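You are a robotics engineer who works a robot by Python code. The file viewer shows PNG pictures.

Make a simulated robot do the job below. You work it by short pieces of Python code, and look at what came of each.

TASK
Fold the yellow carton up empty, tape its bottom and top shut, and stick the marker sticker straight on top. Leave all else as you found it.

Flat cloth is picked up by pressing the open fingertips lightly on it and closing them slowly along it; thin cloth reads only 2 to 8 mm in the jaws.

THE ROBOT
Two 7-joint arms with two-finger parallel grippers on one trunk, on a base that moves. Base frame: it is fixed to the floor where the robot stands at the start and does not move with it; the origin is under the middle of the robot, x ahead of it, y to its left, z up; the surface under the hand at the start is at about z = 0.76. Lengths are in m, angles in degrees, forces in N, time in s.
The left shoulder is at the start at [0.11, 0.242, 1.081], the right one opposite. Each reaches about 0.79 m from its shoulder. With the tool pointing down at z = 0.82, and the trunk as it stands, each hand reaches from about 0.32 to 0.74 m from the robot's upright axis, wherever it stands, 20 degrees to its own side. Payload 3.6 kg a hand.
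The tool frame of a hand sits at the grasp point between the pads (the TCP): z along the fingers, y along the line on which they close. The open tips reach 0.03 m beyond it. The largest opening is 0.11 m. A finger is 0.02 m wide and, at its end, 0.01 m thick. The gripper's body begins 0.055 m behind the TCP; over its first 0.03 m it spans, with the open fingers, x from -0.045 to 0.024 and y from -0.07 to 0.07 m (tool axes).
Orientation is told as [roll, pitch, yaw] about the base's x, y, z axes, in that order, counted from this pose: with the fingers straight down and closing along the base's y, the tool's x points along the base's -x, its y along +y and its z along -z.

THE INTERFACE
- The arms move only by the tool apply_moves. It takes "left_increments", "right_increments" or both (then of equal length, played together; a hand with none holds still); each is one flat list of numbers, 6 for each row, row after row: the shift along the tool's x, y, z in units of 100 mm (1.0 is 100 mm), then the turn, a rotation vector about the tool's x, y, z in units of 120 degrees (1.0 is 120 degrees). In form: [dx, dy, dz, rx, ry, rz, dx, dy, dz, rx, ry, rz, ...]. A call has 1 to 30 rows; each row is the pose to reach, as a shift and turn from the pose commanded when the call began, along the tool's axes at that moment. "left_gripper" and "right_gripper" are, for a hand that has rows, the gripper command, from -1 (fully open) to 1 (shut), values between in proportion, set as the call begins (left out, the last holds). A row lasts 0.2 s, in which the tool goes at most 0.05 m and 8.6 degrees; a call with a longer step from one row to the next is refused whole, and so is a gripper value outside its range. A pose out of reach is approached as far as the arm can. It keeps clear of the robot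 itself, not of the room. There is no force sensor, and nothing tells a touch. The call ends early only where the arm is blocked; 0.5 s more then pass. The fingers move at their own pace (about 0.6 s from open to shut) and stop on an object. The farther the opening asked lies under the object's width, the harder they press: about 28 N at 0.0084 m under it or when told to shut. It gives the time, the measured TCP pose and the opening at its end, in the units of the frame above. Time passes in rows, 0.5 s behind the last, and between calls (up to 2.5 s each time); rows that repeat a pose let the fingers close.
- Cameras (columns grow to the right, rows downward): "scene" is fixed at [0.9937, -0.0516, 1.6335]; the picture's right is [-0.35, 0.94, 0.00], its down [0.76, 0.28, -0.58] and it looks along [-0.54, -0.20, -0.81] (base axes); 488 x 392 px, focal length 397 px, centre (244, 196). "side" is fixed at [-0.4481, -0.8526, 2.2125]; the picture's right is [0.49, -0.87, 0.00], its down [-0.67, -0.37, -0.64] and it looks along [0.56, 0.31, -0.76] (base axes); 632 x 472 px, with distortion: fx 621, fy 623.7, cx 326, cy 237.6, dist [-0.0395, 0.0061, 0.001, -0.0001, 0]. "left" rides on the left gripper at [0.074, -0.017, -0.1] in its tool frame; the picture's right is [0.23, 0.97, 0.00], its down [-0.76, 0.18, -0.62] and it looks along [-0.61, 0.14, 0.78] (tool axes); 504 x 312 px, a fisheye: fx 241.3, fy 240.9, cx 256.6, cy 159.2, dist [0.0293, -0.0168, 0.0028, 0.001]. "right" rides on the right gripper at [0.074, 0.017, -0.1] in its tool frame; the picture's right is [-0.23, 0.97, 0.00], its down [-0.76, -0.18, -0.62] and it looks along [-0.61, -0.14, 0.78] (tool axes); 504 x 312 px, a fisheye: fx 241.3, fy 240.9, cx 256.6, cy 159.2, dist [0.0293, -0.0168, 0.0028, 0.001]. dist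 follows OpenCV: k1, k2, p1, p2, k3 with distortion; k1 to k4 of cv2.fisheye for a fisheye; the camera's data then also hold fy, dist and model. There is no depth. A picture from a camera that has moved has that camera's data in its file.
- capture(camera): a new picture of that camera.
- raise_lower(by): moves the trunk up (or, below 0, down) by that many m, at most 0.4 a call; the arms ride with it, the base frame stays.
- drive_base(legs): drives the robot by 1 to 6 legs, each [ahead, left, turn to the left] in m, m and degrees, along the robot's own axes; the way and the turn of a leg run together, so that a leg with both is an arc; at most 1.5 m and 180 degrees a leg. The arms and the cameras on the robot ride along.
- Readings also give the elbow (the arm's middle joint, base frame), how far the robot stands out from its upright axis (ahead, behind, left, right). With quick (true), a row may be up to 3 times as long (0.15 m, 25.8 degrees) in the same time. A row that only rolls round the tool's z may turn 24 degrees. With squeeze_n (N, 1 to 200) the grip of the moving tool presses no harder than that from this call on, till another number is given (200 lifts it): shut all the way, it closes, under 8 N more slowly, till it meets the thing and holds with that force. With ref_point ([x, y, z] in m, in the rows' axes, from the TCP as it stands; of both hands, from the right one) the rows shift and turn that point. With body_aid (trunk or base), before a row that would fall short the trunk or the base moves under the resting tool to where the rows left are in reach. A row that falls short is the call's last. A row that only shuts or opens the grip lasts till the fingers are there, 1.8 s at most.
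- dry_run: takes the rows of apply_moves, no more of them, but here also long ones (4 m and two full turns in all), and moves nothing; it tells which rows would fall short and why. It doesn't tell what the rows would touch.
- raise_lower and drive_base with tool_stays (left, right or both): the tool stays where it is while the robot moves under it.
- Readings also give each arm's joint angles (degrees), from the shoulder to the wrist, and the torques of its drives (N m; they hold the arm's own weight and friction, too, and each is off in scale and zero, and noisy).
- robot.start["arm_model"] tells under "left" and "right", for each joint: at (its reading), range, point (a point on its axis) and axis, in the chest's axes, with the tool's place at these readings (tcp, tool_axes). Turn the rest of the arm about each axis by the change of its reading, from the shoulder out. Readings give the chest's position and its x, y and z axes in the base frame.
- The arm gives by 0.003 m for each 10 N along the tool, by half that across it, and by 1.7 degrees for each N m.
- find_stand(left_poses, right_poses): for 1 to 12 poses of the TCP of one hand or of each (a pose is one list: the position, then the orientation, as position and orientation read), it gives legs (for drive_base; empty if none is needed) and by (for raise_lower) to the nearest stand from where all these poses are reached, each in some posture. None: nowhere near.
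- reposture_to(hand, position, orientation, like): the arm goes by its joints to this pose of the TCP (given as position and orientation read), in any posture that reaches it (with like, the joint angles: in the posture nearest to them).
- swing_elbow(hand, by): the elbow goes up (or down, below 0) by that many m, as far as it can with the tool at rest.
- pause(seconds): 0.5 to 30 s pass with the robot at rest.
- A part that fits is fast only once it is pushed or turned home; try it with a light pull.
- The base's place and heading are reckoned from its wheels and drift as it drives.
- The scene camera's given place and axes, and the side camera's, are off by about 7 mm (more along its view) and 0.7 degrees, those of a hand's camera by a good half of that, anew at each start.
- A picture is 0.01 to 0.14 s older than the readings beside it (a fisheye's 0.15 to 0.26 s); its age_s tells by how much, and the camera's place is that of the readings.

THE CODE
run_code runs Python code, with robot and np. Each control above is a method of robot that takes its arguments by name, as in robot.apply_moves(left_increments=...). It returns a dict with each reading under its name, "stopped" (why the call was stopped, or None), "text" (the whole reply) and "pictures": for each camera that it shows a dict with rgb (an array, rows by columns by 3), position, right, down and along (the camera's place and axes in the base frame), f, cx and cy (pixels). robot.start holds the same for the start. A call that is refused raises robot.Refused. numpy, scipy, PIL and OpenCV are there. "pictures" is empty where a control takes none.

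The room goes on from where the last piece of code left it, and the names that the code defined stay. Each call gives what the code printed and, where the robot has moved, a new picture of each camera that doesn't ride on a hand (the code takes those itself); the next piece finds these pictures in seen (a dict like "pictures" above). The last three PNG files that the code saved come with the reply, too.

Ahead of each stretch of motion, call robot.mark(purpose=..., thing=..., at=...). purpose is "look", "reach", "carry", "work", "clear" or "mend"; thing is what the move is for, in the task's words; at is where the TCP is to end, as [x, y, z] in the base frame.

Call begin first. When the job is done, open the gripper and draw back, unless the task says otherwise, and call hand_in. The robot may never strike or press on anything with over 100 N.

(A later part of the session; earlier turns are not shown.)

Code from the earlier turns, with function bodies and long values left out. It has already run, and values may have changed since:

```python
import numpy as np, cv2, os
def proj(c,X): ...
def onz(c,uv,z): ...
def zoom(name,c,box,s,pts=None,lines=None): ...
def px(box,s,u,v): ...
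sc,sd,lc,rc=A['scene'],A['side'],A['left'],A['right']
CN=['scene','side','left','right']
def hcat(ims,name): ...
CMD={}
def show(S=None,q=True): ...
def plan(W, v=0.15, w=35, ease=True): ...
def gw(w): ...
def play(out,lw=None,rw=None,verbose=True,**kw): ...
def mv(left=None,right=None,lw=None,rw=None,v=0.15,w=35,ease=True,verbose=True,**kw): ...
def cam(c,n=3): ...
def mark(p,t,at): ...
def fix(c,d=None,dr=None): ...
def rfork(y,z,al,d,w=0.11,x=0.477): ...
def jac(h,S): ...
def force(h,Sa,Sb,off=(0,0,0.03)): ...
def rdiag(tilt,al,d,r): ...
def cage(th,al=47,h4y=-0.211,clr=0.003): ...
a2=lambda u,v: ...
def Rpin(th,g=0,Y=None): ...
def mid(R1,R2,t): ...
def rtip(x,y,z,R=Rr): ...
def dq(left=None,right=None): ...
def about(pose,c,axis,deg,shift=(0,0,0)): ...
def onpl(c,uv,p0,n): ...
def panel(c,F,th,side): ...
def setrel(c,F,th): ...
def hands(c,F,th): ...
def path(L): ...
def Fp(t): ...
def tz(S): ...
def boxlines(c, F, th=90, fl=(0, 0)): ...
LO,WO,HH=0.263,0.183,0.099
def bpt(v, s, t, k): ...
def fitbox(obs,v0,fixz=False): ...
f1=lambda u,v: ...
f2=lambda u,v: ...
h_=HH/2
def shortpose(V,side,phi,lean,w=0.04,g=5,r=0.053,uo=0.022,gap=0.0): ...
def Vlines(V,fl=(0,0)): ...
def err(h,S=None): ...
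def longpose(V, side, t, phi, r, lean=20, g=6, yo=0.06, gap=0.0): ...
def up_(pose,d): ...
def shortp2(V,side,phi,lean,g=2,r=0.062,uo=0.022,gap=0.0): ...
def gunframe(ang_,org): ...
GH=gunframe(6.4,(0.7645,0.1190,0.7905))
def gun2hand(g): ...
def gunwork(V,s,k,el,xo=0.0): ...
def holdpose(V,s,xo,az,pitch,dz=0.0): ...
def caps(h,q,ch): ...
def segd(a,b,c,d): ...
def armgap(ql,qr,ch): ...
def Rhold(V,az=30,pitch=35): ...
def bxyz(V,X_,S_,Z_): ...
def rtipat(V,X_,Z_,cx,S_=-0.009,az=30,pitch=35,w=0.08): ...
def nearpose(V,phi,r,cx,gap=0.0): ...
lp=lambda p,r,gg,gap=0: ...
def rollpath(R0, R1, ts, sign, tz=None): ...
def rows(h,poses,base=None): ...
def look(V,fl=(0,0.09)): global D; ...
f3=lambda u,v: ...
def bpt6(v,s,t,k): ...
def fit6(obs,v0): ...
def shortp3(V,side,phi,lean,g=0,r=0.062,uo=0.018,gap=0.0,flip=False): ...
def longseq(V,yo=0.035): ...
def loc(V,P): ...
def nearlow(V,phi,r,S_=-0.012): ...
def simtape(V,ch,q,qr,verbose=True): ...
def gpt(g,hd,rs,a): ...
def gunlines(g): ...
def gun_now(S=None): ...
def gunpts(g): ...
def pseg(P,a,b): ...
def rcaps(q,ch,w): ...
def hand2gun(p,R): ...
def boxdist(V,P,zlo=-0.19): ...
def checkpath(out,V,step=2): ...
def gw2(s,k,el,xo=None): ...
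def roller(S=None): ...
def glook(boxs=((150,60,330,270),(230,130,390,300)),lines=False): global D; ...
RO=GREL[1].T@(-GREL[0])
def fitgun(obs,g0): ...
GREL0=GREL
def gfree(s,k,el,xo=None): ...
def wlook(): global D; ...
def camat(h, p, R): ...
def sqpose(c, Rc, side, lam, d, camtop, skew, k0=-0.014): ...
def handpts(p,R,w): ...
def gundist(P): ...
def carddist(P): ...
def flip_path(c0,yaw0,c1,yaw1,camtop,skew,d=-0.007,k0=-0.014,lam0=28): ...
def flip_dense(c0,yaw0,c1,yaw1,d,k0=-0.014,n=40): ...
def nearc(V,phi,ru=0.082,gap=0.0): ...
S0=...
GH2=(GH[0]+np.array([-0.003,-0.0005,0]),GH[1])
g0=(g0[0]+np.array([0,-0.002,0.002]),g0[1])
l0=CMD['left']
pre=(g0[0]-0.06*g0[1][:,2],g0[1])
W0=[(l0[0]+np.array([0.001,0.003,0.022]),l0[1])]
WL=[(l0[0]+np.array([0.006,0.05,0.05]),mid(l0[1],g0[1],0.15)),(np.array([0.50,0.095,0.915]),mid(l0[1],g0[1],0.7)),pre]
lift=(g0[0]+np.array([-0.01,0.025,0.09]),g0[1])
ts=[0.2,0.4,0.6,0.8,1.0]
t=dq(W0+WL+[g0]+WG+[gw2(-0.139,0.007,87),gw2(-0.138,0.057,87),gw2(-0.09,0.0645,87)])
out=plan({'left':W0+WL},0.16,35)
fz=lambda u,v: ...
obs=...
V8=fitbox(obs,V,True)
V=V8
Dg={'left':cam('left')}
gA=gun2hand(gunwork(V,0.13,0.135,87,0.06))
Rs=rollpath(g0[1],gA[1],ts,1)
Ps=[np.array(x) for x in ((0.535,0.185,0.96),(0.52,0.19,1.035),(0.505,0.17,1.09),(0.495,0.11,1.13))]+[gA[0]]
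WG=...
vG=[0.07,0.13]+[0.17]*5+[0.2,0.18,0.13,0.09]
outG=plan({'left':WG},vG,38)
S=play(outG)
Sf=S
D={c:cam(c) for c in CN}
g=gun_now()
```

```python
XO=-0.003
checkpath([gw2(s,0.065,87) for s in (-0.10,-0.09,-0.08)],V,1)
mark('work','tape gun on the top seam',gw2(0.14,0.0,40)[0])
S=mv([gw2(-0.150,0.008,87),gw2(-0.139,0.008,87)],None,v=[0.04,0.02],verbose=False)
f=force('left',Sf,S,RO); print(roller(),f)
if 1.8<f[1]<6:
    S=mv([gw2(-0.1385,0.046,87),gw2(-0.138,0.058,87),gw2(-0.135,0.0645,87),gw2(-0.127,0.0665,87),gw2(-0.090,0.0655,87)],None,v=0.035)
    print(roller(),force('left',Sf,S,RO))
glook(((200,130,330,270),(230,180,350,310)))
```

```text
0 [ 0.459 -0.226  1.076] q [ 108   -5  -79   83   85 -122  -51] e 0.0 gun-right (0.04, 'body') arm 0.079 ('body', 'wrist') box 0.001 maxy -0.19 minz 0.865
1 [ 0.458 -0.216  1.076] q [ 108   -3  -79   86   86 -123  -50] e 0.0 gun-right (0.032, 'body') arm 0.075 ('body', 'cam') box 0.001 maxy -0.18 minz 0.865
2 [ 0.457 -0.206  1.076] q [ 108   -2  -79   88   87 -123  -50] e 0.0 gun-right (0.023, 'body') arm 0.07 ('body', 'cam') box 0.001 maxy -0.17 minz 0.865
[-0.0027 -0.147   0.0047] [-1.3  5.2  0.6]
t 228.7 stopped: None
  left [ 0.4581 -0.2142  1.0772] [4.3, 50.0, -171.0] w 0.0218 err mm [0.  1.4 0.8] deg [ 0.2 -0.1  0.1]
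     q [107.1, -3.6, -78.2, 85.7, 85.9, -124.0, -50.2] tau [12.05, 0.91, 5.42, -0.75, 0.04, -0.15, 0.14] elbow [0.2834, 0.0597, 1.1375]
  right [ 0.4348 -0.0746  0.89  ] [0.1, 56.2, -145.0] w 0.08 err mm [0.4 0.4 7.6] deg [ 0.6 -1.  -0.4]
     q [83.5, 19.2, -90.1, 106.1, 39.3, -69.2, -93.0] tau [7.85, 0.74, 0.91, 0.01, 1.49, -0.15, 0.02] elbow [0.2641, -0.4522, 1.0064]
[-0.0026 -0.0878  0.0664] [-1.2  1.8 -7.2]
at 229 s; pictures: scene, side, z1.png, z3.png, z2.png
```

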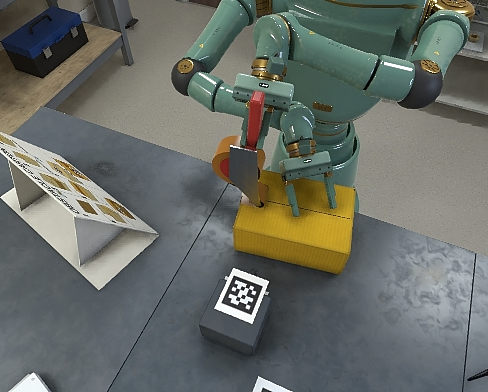

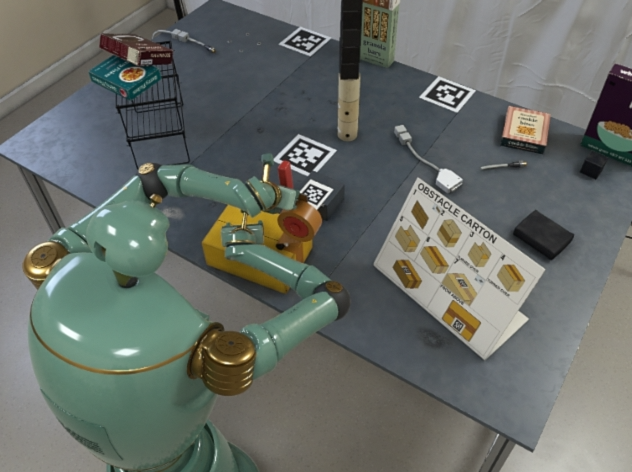

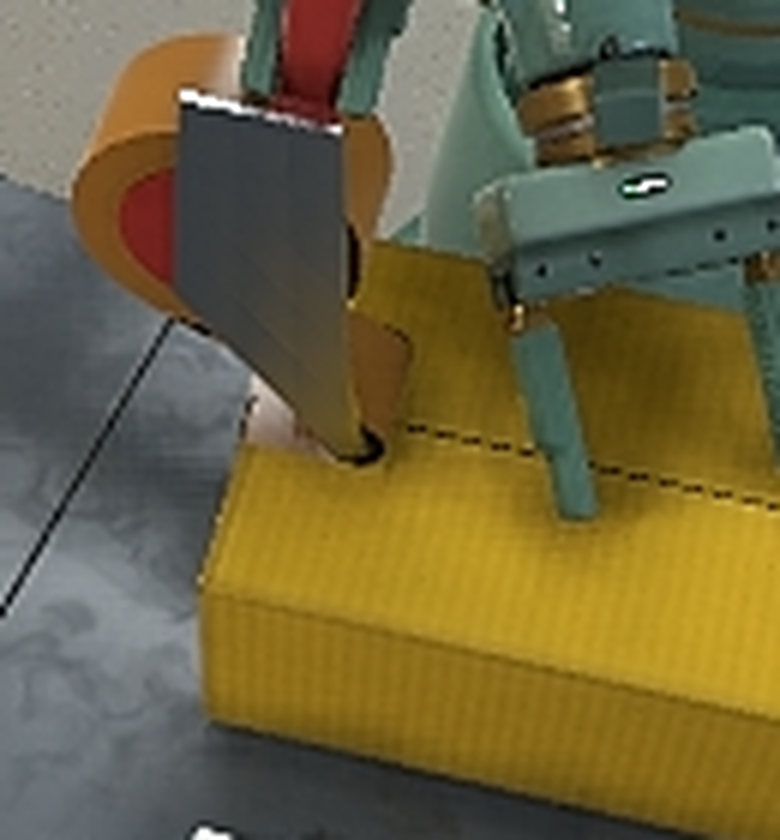

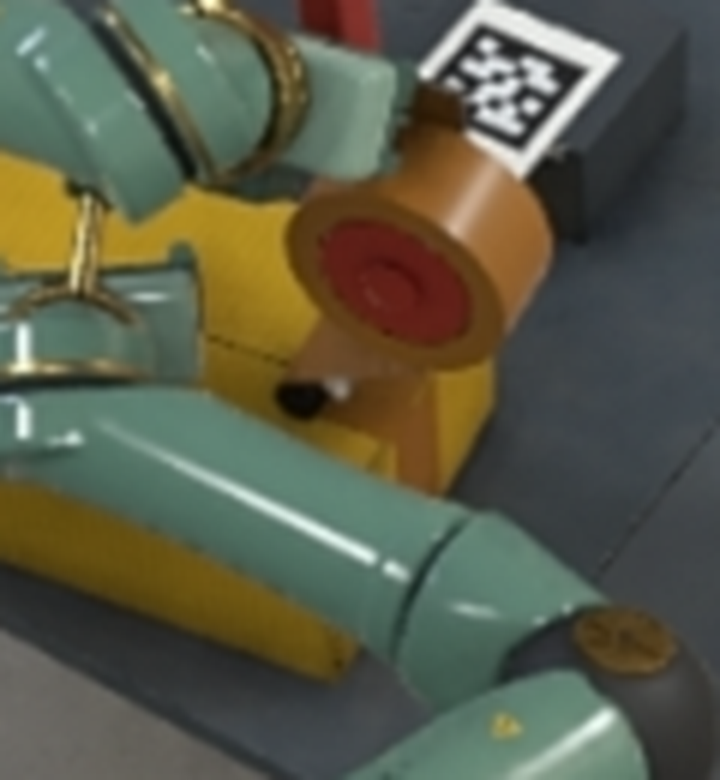

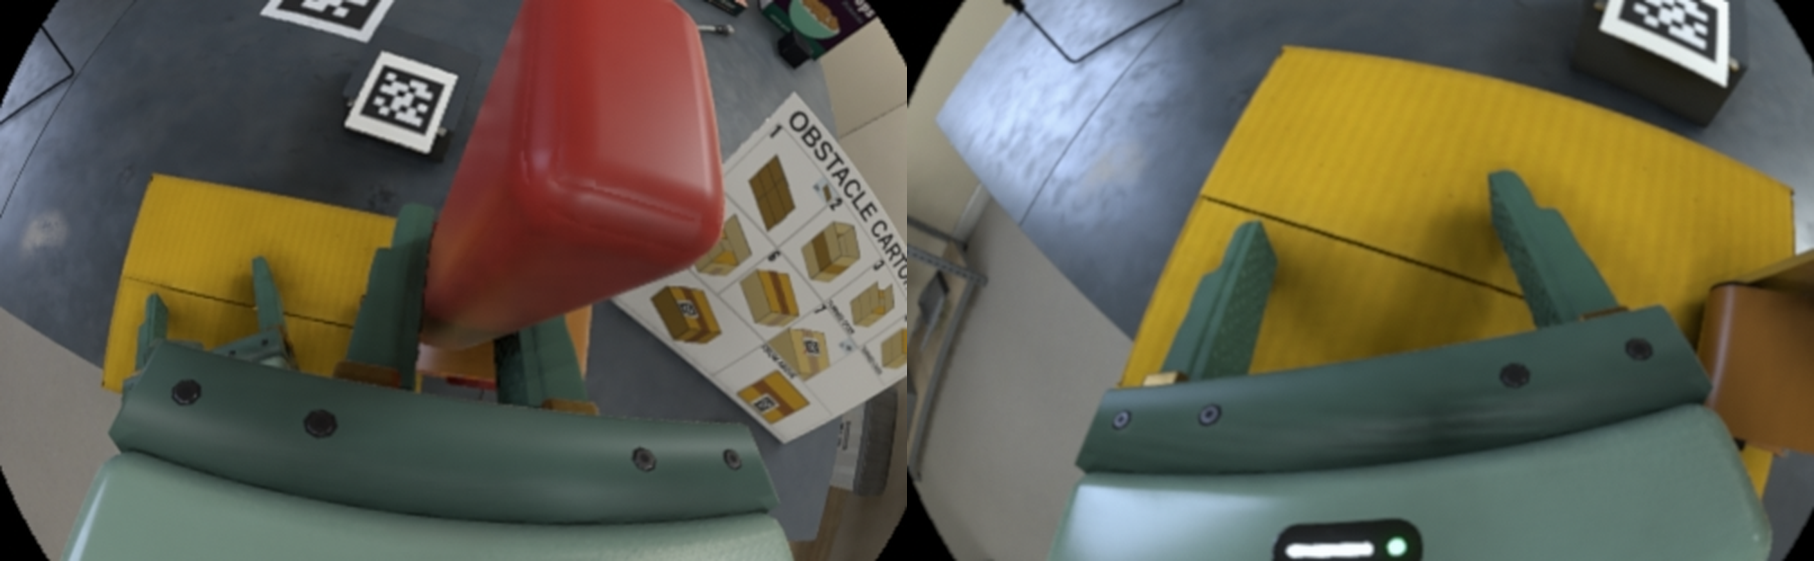

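```python
print('tape far edge',np.round(loc(V,onz(fix(sc),px((200,130),6,247,444),V[2]+HH/2+0.003)),4))
r0=CMD['right']
rB=rtipat(V,-0.053,-0.005,-0.01,-0.004,az=10,pitch=35,w=0.08)
WR=[(r0[0]+np.array([0,0,0.016]),r0[1]),(rB[0]+np.array([0.008,0,0.017]),rB[1]),rB]
lq=gw2(-0.090,0.0645,87)
XO=-0.002
WL=[gw2(s,k,el) for s,k,el in ((-0.06,0.0648,84),(-0.02,0.0648,77),(0.02,0.0645,68),(0.06,0.0642,58),(0.10,0.064,47),(0.12,0.064,42))]
t=dq([lq]*3+WL,WR+[rB]*6); print(t)
if 'every row' in t:
    mark('work','carton held steady for taping',rB[0])
    S=mv([lq]*3,WR,v=[0.05,0.08,0.04],w=30)
    print(roller(),force('left',Sf,S,RO),force('right',S0,S))
    checkpath(WL,V,1)
    glook(((200,130,390,290),(180,180,350,310)))
```

```text
tape far edge [ 0.0236 -0.1301  0.003 ]
every row is in reach
t 230.9 stopped: None
  left [ 0.458  -0.2142  1.0771] [4.1, 50.0, -171.0] w 0.0218 err mm [-0.1  1.4  1.7] deg [ 0.4 -0.   0.2]
     q [107.0, -3.7, -78.3, 85.5, 85.8, -124.0, -50.3] tau [11.36, 0.52, 4.92, -0.77, 0.47, 0.16, 0.19] elbow [0.2834, 0.0597, 1.1375]
  right [ 0.3675 -0.0754  0.8893] [-0.1, 56.5, -164.7] w 0.08 err mm [-1.6  0.6  7.9] deg [ 0.5 -1.4 -0.2]
     q [74.8, 10.1, -88.2, 114.9, 44.1, -113.1, -61.1] tau [3.38, -0.08, -1.41, -1.08, 3.0, 1.22, 0.1] elbow [0.2585, -0.4004, 0.9621]
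[-0.0028 -0.0873  0.0664] [-1.7  1.6 -9.1] [ -1.7  -0.2 -19.7]
0 [ 0.455 -0.175  1.076] q [ 105    4  -77   95   86 -123  -48] e 0.0 gun-right (0.04, 'f1') arm 0.078 ('body', 'cam') box 0.0 maxy -0.15 minz 0.864
1 [ 0.449 -0.111  1.076] q [ 102   18  -73  109   84 -119  -48] e 0.0 gun-right (0.012, 'f1') arm 0.062 ('body', 'cam') box 0.001 maxy -0.08 minz 0.865
2 [ 0.442 -0.04   1.071] q [  95   34  -66  121   79 -109  -52] e 0.0 gun-right (0.013, 'f1') arm 0.073 ('body', 'cam') box 0.001 maxy 0.01 minz 0.865
3 [0.435 0.033 1.06 ] q [ 85  51 -59 128  73 -90 -61] e 0.0 gun-right (0.028, 'f-1') arm 0.103 ('body', 'cam') box 0.001 maxy 0.09 minz 0.865
4 [0.427 0.106 1.041] q [ 75  69 -54 129  69 -61 -72] e 0.0 gun-right (0.026, 'f-1') arm 0.159 ('body', 'cam') box 0.0 maxy 0.18 minz 0.864
5 [0.424 0.14  1.031] q [ 70  77 -54 127  68 -45 -79] e 0.0 gun-right (0.032, 'f-1') arm 0.19 ('body', 'cam') box 0.0 maxy 0.22 minz 0.864
at 231 s; pictures: scene, side, z1.png, z3.png, z2.png
```

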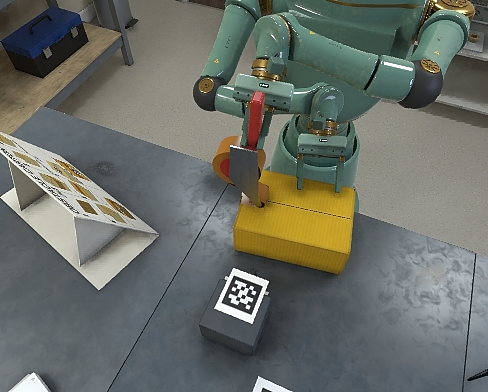

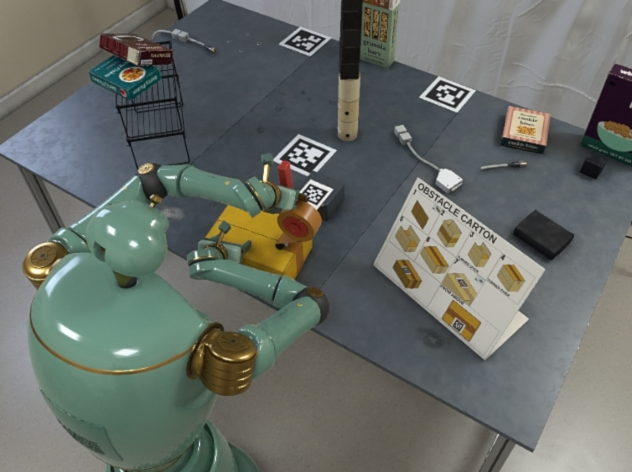

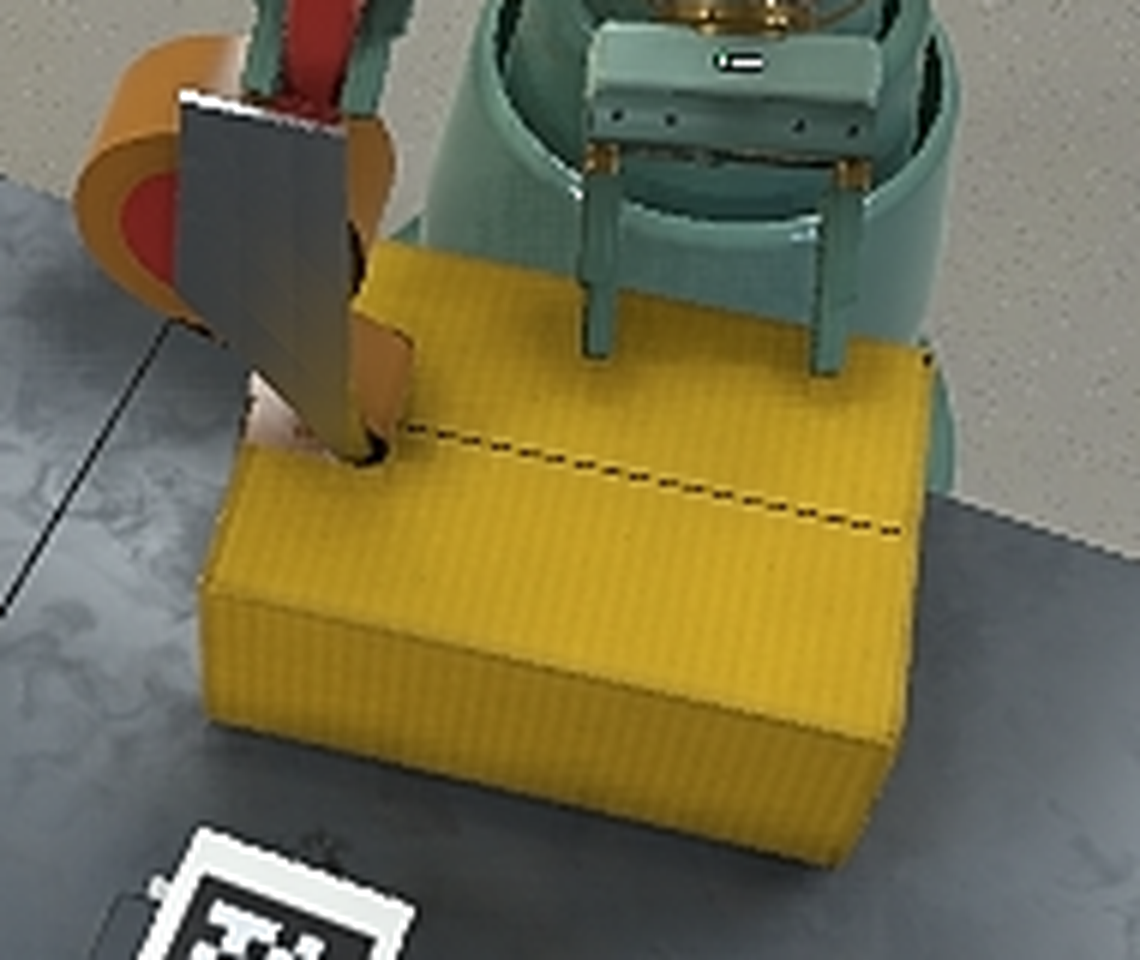

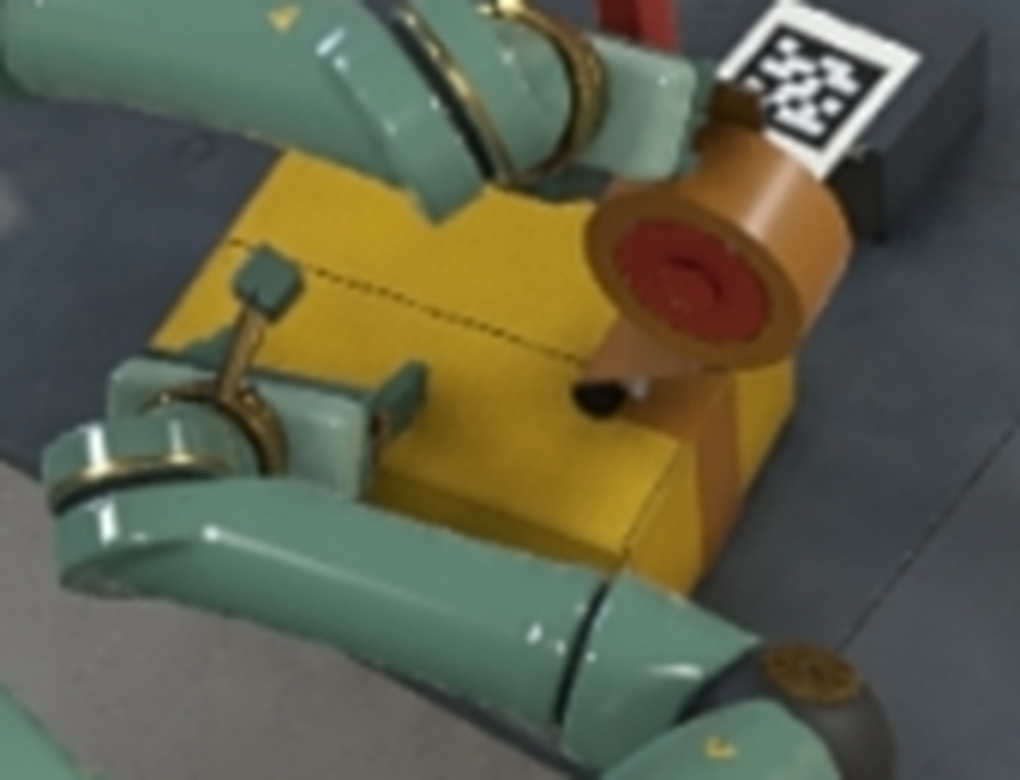

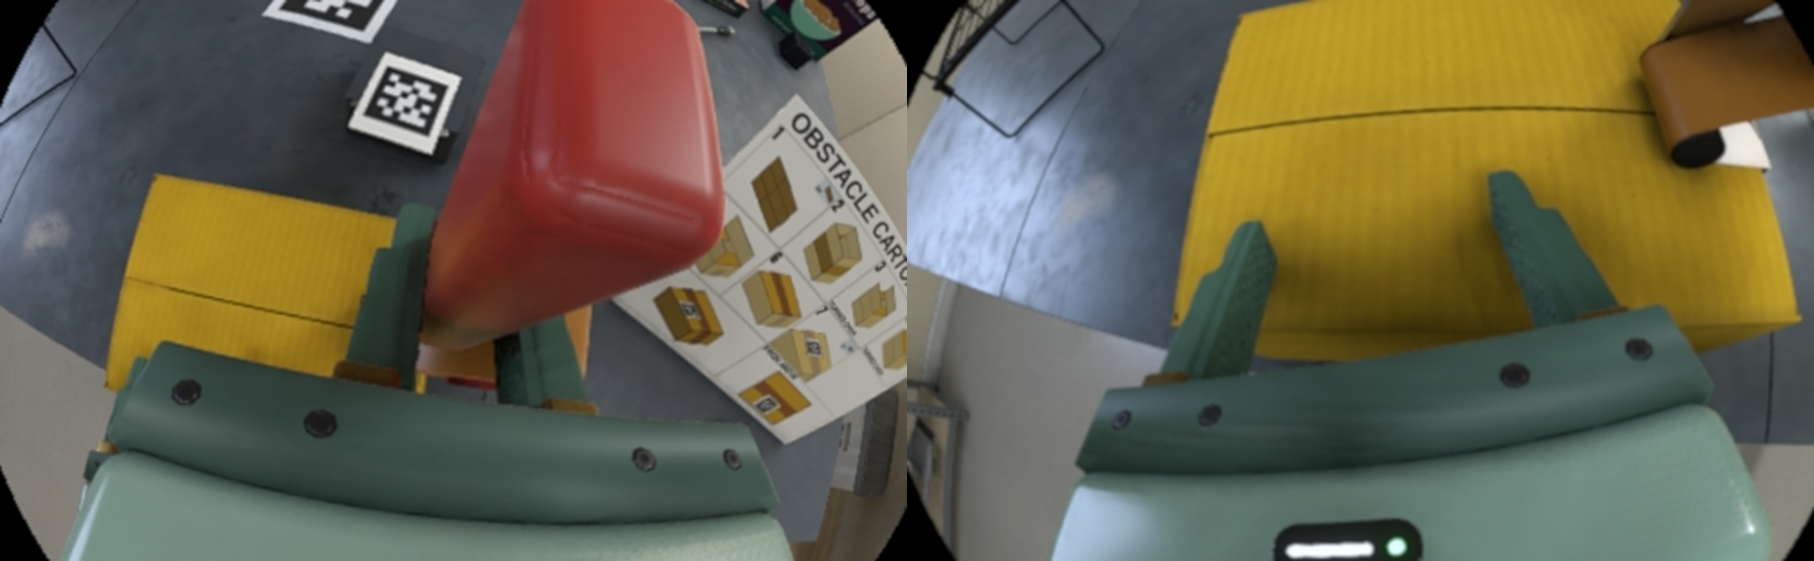

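```python
XO=-0.002
WL=[gw2(s,k,el) for s,k,el in ((-0.06,0.0648,84),(-0.02,0.0648,77),(0.02,0.0645,68),(0.06,0.0642,58),(0.10,0.0642,47),(0.129,0.065,39),(0.142,0.0675,36),(0.147,0.058,35),(0.141,0.048,34),(0.1375,0.041,33))]
r1=(CMD['right'][0]+np.array([0,0,0.0015]),CMD['right'][1])
t=dq(WL+[gw2(0.137,0.0,33),gw2(0.138,-0.002,56),gw2(0.165,0.0,52)]); print(t)
if 'every row' in t:
    mark('work','tape gun on the top seam',gw2(0.137,0.0,33)[0])
    S=mv(WL,[r1]*len(WL),v=[0.09]*6+[0.04,0.03,0.025,0.025],w=20)
    print(roller(),force('right',S0,S))
    D={c:cam(c) for c in CN}; g=gun_now()
    zoom('z1.png',fix(D['scene']),(220,140,460,290),5,None,gunlines(g))
    zoom('z2.png',fix(D['right']),(0,0,504,312),2.5)
```

```text
every row is in reach
t 238.2 stopped: None
  left [0.4209 0.1844 0.9852] [66.1, 25.7, -129.5] w 0.022 err mm [ 0.7  4.5 -1.1] deg [1.5 0.2 0.4]
     q [57.2, 85.5, -53.7, 122.8, 63.3, -19.7, -87.1] tau [8.65, 5.87, 8.75, 3.35, 0.65, 2.4, 0.72] elbow [0.0154, 0.4141, 1.0849]
  right [ 0.3685 -0.0747  0.8889] [-0.1, 56.4, -164.6] w 0.08 err mm [-0.6  1.3  6. ] deg [ 0.4 -1.3 -0.1]
     q [74.8, 10.2, -88.0, 115.1, 44.5, -113.3, -61.1] tau [5.23, -0.06, 0.0, -0.37, 2.43, 0.98, -0.01] elbow [0.2542, -0.4046, 0.9635]
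[1.000e-04 1.456e-01 3.590e-02] [ -2.1  -0.4 -16.1]
at 238 s; pictures: scene, side, z1.png, z2.png
```

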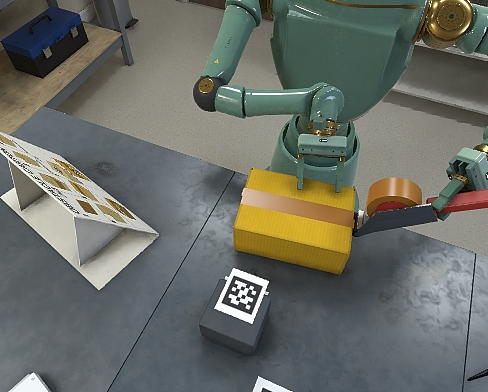

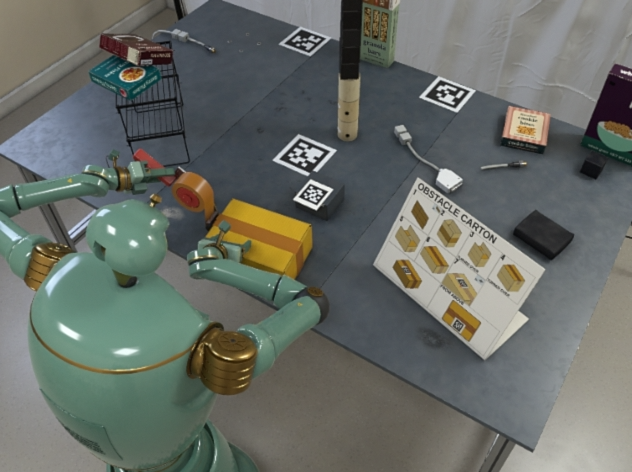

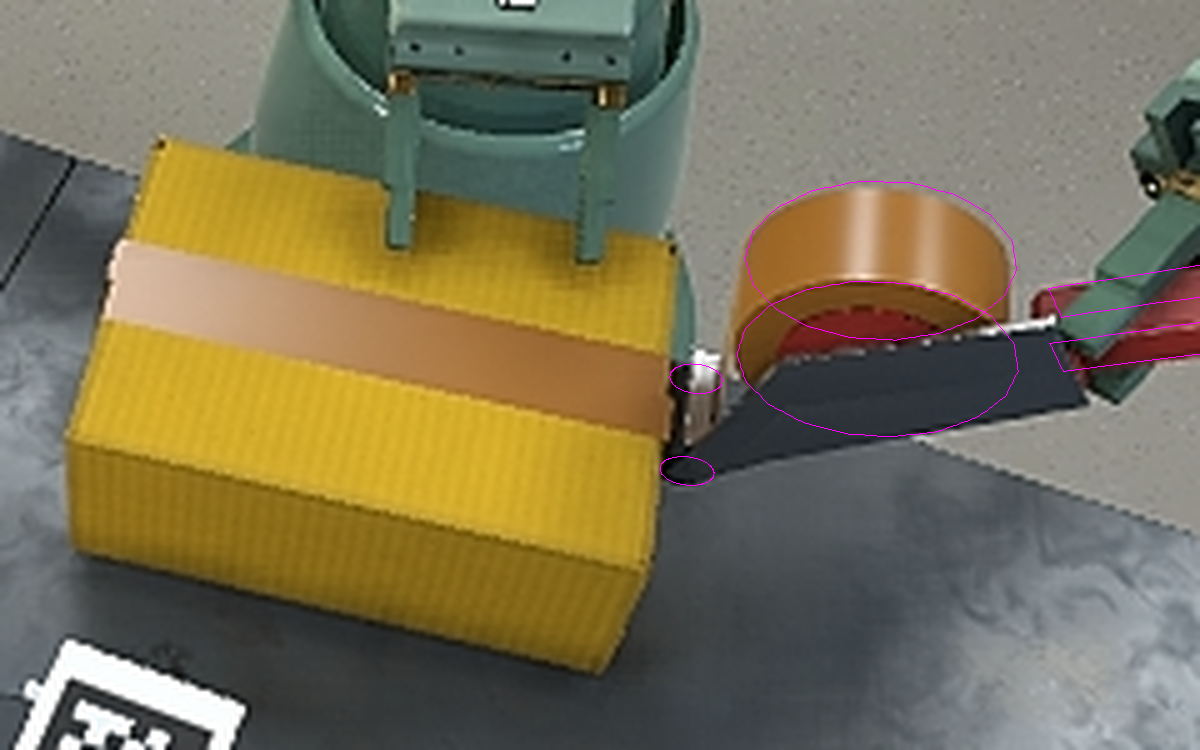

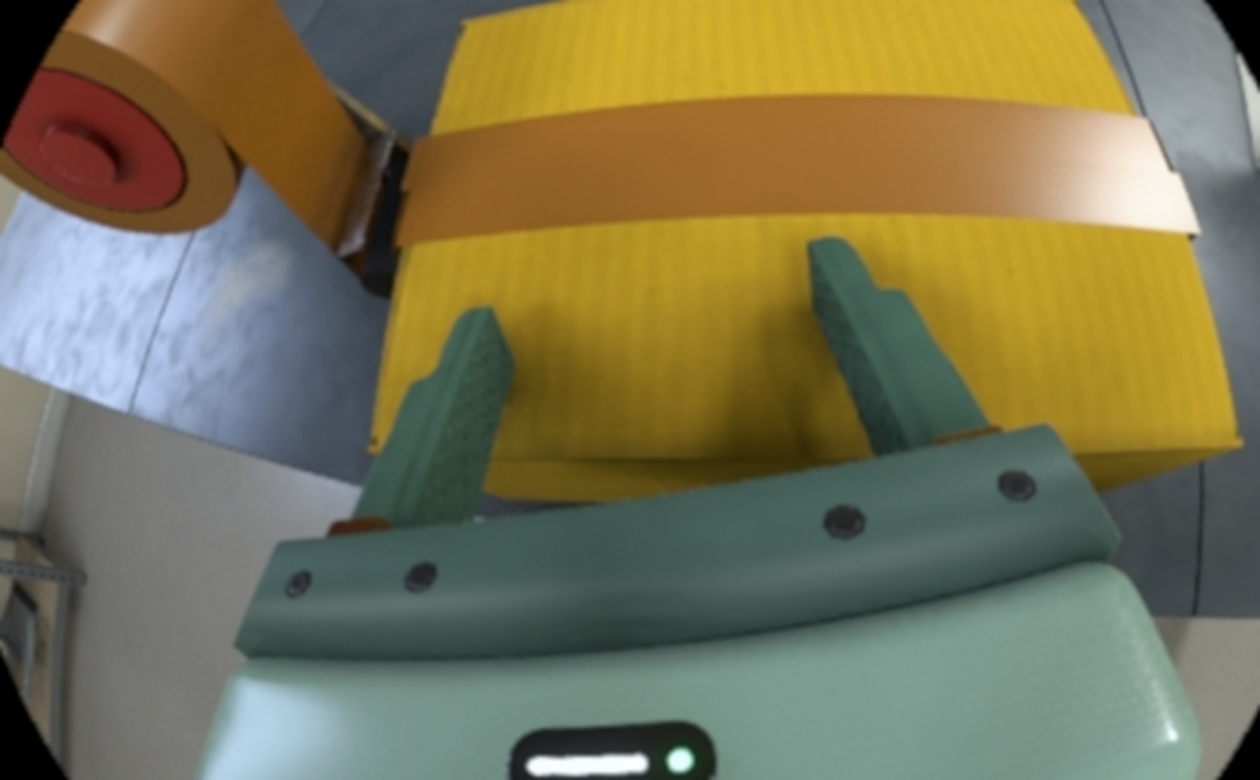

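```python
S=mv([gw2(0.138,-0.002,33)],None,v=0.04,w=18); print(roller())
if S['left_width']<0.0235:
    mark('work','tape gun cutting the tape',gw2(0.139,-0.003,56)[0])
    S=mv([gw2(0.138,-0.003,44),gw2(0.139,-0.0035,56)],None,v=0.06,w=18); print(roller())
    S=mv([gw2(0.167,-0.003,52)],None,v=0.05,w=18); print(roller())
D={c:cam(c) for c in CN}
zoom('z1.png',fix(D['scene']),(310,160,430,280),9); zoom('z2.png',fix(D['right']),(0,0,300,200),3.9)
```

```text
t 240.0 stopped: None
  left [0.4181 0.1846 0.9419] [66.0, 25.8, -129.6] w 0.022 err mm [-2.1  4.2 -1.4] deg [1.7 0.2 0.4]
     q [49.1, 83.3, -52.8, 120.8, 46.4, -14.7, -77.8] tau [9.14, 6.82, 9.08, 4.22, 0.75, 2.47, 0.68] elbow [0.022, 0.4123, 1.0719]
  right [ 0.3684 -0.0748  0.8889] [-0.1, 56.4, -164.6] w 0.08 err mm [-0.7  1.2  6. ] deg [ 0.4 -1.3 -0.1]
     q [74.8, 10.2, -88.0, 115.1, 44.5, -113.3, -61.1] tau [5.3, -0.01, 0.08, -0.66, 2.43, 0.99, -0.01] elbow [0.2542, -0.4046, 0.9635]
[-0.0028  0.1464 -0.0077]
t 241.8 stopped: None
  left [0.4263 0.1249 0.99  ] [44.7, 40.0, -141.2] w 0.022 err mm [-0.1  7.4  0.5] deg [1.4 0.4 0.6]
     q [67.5, 69.4, -53.4, 129.5, 62.7, -65.0, -76.5] tau [9.3, 1.4, 7.51, 3.73, 0.46, 2.33, 0.68] elbow [0.0893, 0.3885, 1.0478]
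  right [ 0.3685 -0.0748  0.8889] [0.0, 56.4, -164.6] w 0.08 err mm [-0.6  1.2  6. ] deg [ 0.4 -1.3 -0.2]
     q [74.8, 10.2, -88.0, 115.1, 44.4, -113.4, -61.1] tau [5.41, -0.12, 0.04, -0.5, 2.45, 1.1, -0.08] elbow [0.2542, -0.4046, 0.9635]
[-0.0012  0.1508 -0.005 ]
t 243.4 stopped: None
  left [0.4221 0.1599 0.9838] [50.3, 37.3, -138.0] w 0.022 err mm [-0.3  2.1  0.2] deg [0.3 0.  0.3]
     q [62.3, 78.0, -52.1, 127.5, 62.0, -48.2, -82.5] tau [9.61, 7.04, 8.62, 1.54, -0.58, 0.86, 0.29] elbow [0.0498, 0.4045, 1.0694]
  right [ 0.3689 -0.077   0.8895] [-0.1, 56.4, -164.6] w 0.08 err mm [-0.2 -1.   6.6] deg [ 0.4 -1.3 -0.1]
     q [74.8, 10.2, -88.0, 115.1, 44.5, -113.3, -61.1] tau [4.96, -0.03, 0.19, -0.29, 2.47, 0.83, 0.04] elbow [0.2542, -0.4046, 0.9635]
[-0.0016  0.1699 -0.0033]
at 243 s; pictures: scene, side, z1.png, z2.png
```

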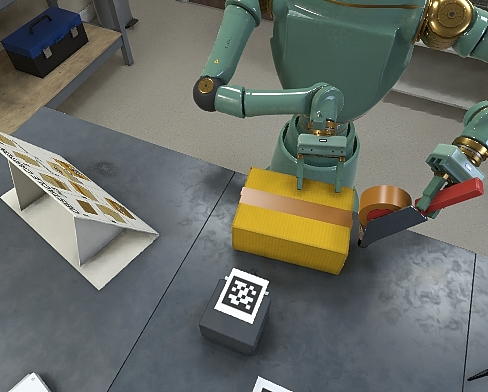

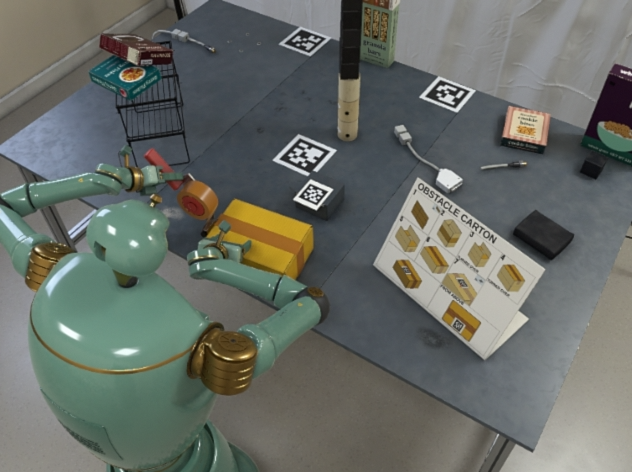

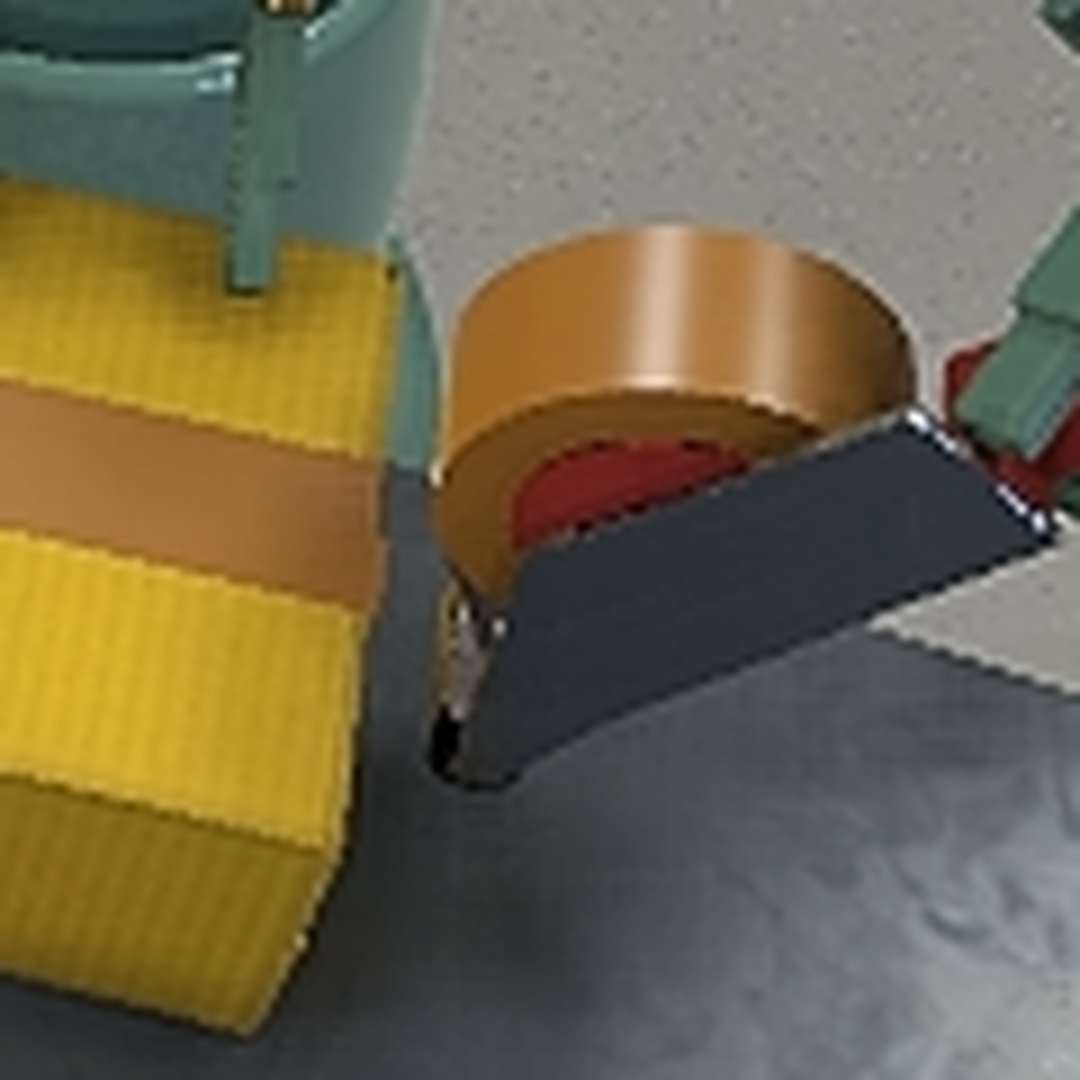

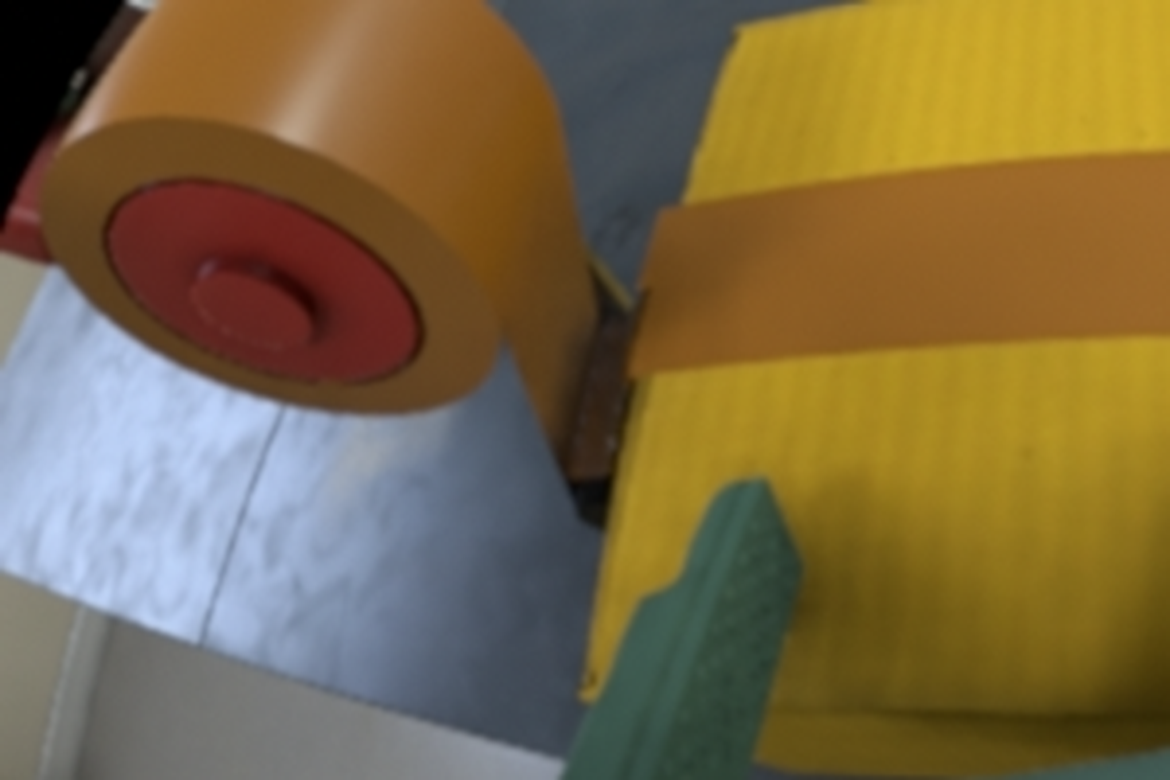

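```python
l0=CMD['left']; gH=(g0[0]+np.array([0.003,0.0005,0.001]),g0[1])
ts=[0.13,0.33,0.55,0.72]; Rs=rollpath(l0[1],gH[1],ts,-1)
Ps=[np.array(x) for x in ((0.425,0.22,1.005),(0.445,0.24,0.995),(0.485,0.225,0.955),(0.515,0.20,0.915))]
WL=list(zip(Ps,Rs)); out=plan({'left':WL},0.15,38)
checkpath(out['left'],V,2)
leg=np.array([bxyz(V,x,0.1285,z) for x in (-0.024,0.024) for z in (0,-0.06)])
print(np.round(proj(camat('left',*WL[-1]),leg)).tolist(),np.round(proj(camat('left',*WL[-2]),leg)).tolist())
t=dq(WL+[(gH[0]+np.array([0,0.004,0.035]),gH[1]),gH]); print(t)
mb=min(boxdist(V,gunpts(hand2gun(*a))) for a in out['left']); print(mb)
if 'every row' in t and mb>0.02:
    mark('carry','tape gun',gH[0])
    S=play(out)
    D={c:cam(c) for c in CN}
    zoom('z3.png',fix(D['left']),(0,20,300,280),4,leg)
```

```text
0 [0.423 0.173 0.99 ] q [ 63  80 -52 126  66 -47 -83] e 0.0 gun-right (0.07, 'f-1') arm 0.191 ('body', 'body') box 0.03 maxy 0.24 minz 0.806
2 [0.425 0.218 1.005] q [ 64  84 -50 122  78 -46 -79] e 0.0 gun-right (0.092, 'f-1') arm 0.245 ('body', 'body') box 0.045 maxy 0.3 minz 0.837
4 [0.431 0.233 1.003] q [ 65  84 -50 119  80 -50 -65] e 0.0 gun-right (0.091, 'f-1') arm 0.253 ('upper', 'wrist') box 0.036 maxy 0.32 minz 0.853
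6 [0.443 0.24  0.996] q [ 66  81 -50 116  81 -54 -50] e 0.0 gun-right (0.107, 'f-1') arm 0.253 ('upper', 'wrist') box 0.043 maxy 0.33 minz 0.868
8 [0.457 0.237 0.985] q [ 67  76 -50 114  78 -60 -33] e 0.0 gun-right (0.139, 'f-1') arm 0.247 ('body', 'body') box 0.045 maxy 0.33 minz 0.878
10 [0.476 0.229 0.965] q [ 67  70 -51 110  75 -64 -16] e 0.0 gun-right (0.182, 'f-1') arm 0.23 ('body', 'body') box 0.063 maxy 0.32 minz 0.878
12 [0.494 0.219 0.944] q [ 67  65 -51 107  72 -68   1] e 0.0 gun-right (0.222, 'f-1') arm 0.215 ('body', 'body') box 0.093 maxy 0.3 minz 0.876
14 [0.511 0.204 0.921] q [ 66  58 -52 103  68 -73  18] e 0.0 gun-right (0.24, 'f-1') arm 0.201 ('body', 'body') box 0.118 maxy 0.27 minz 0.868
15 [0.515 0.2   0.915] q [ 66  57 -52 101  67 -74  22] e 0.0 gun-right (0.244, 'f-1') arm 0.199 ('body', 'body') box 0.12 maxy 0.26 minz 0.865
[[-32.0, 158.0], [-24.0, 88.0], [19.0, 160.0], [22.0, 96.0]] [[54.0, 201.0], [44.0, 156.0], [92.0, 190.0], [79.0, 148.0]]
every row is in reach
0.030240049224050852
t 247.2 stopped: None
  left [0.5142 0.2024 0.9119] [29.8, -34.8, -48.3] w 0.0219 err mm [-0.8  2.4 -3.1] deg [-0.1  0.2  0.2]
     q [64.9, 56.6, -50.6, 101.5, 67.1, -73.8, 21.6] tau [15.23, 6.17, 9.17, 2.92, -0.66, 0.66, 0.08] elbow [0.1323, 0.3548, 1.0077]
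  right [ 0.369  -0.0768  0.8895] [-0.1, 56.4, -164.6] w 0.08 err mm [-0.1 -0.8  6.6] deg [ 0.4 -1.3 -0.1]
     q [74.8, 10.2, -88.0, 115.1, 44.5, -113.3, -61.2] tau [5.09, 0.26, -0.07, -0.25, 2.5, 0.91, 0.03] elbow [0.2542, -0.4046, 0.9635]
at 247 s; pictures: scene, side, z3.png
```

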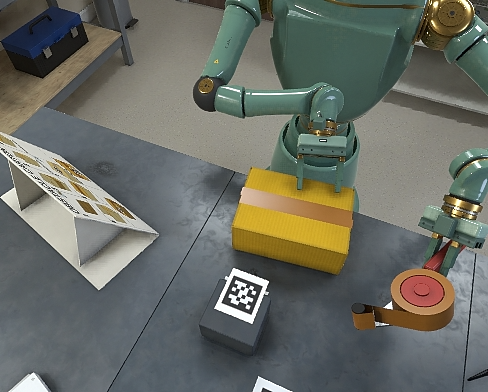

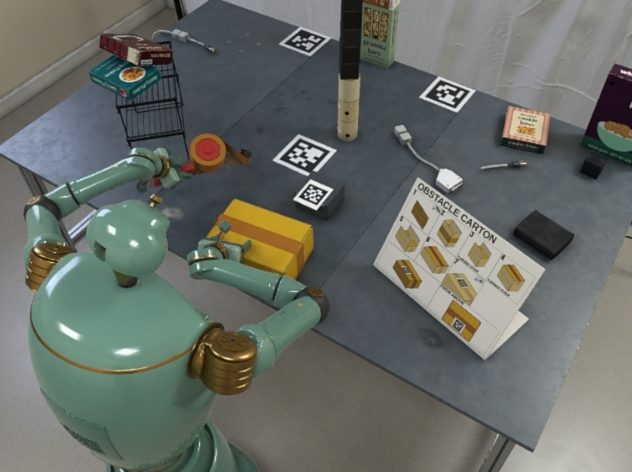

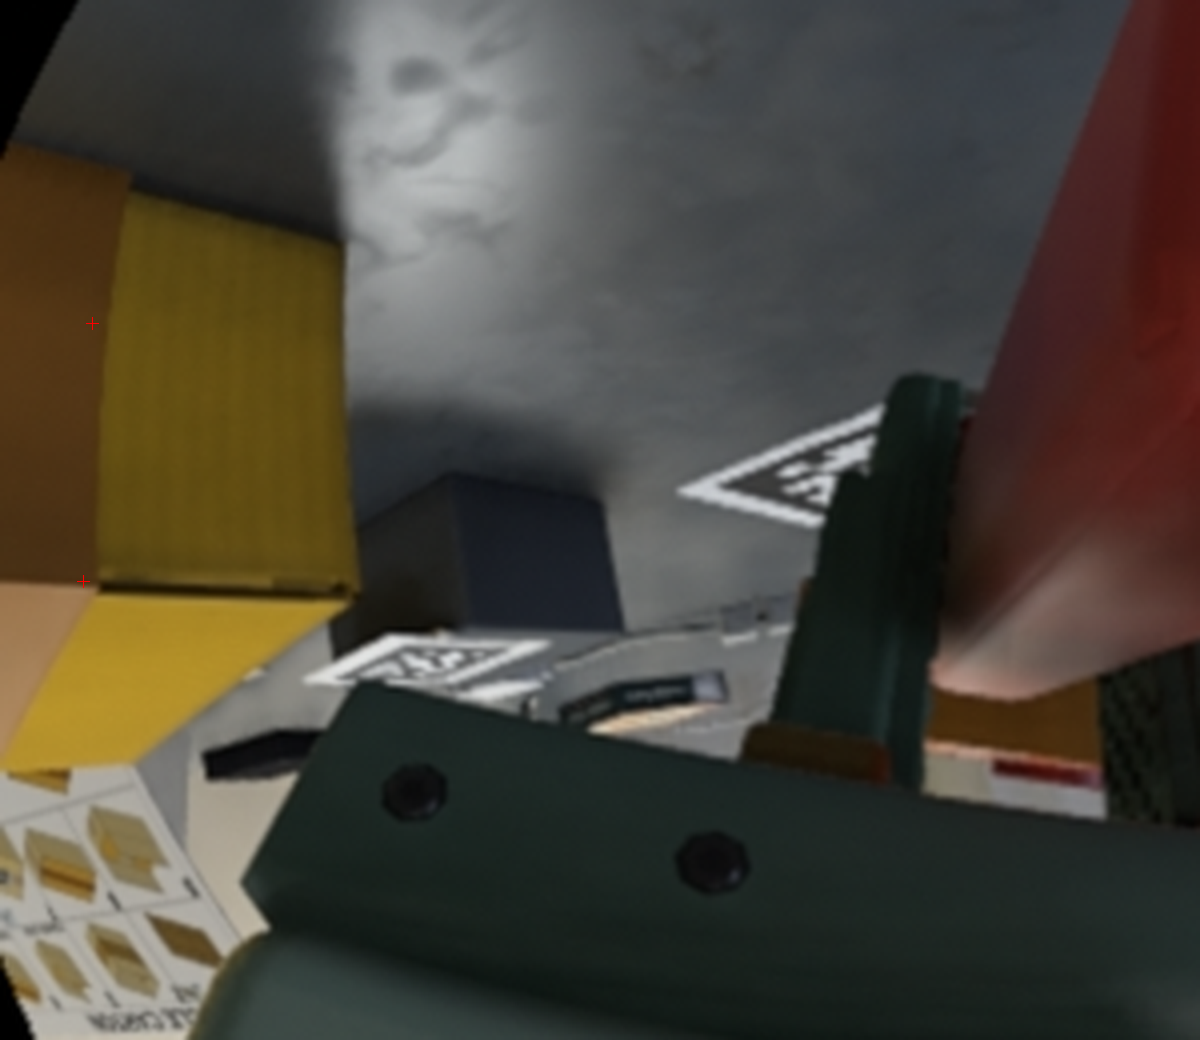

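```python
show()
print(gH, GH)
print(CMD)
import inspect
```

```text
t 247.2 stopped: None
  left [0.5142 0.2024 0.9119] [29.8, -34.8, -48.3] w 0.0219 err mm [-0.8  2.4 -3.1] deg [-0.1  0.2  0.2]
     q [64.9, 56.6, -50.6, 101.5, 67.1, -73.8, 21.6] tau [15.23, 6.17, 9.17, 2.92, -0.66, 0.66, 0.08] elbow [0.1323, 0.3548, 1.0077]
  right [ 0.369  -0.0768  0.8895] [-0.1, 56.4, -164.6] w 0.08 err mm [-0.1 -0.8  6.6] deg [ 0.4 -1.3 -0.1]
     q [74.8, 10.2, -88.0, 115.1, 44.5, -113.3, -61.2] tau [5.09, 0.26, -0.07, -0.25, 2.5, 0.91, 0.03] elbow [0.2542, -0.4046, 0.9635]
(array([0.56427842, 0.12573596, 0.795     ]), array([[-0.76127039, -0.11146893,  0.63878171],
       [-0.08539016,  0.99376792,  0.07165085],
       [-0.64278761,  0.        , -0.76604444]])) (array([0.7645, 0.119 , 0.7905]), array([[-0.99376792, -0.11146893,  0.        ],
       [-0.11146893,  0.99376792,  0.        ],
       [-0.        ,  0.        , -1.        ]]))
{'left': (array([0.515, 0.2  , 0.915]), array([[-0.54267265,  0.46021942,  0.70264108],
       [ 0.61548907,  0.78712007, -0.04018959],
       [-0.57155893,  0.41065811, -0.71040855]])), 'right': (array([ 0.3691382 , -0.07597446,  0.88289881]), array([[ 5.52410951e-01,  2.69147024e-01,  7.88924598e-01],
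       [ 1.54376391e-01, -9.63099102e-01,  2.20472335e-01],
       [ 8.19152044e-01, -4.16333634e-17, -5.73576436e-01]]))}
at 247 s; pictures: none, as the robot has not moved
```

```python
D={c:cam(c) for c in CN}
zoom('z1.png',fix(D['scene']),(0,0,488,392),2.4)
zoom('z2.png',fix(D['side']),(0,0,632,472),2)
zoom('z3.png',fix(D['side']),(400,220,520,360),9)
```

```text
at 247 s; pictures: z1.png, z2.png, z3.png
```

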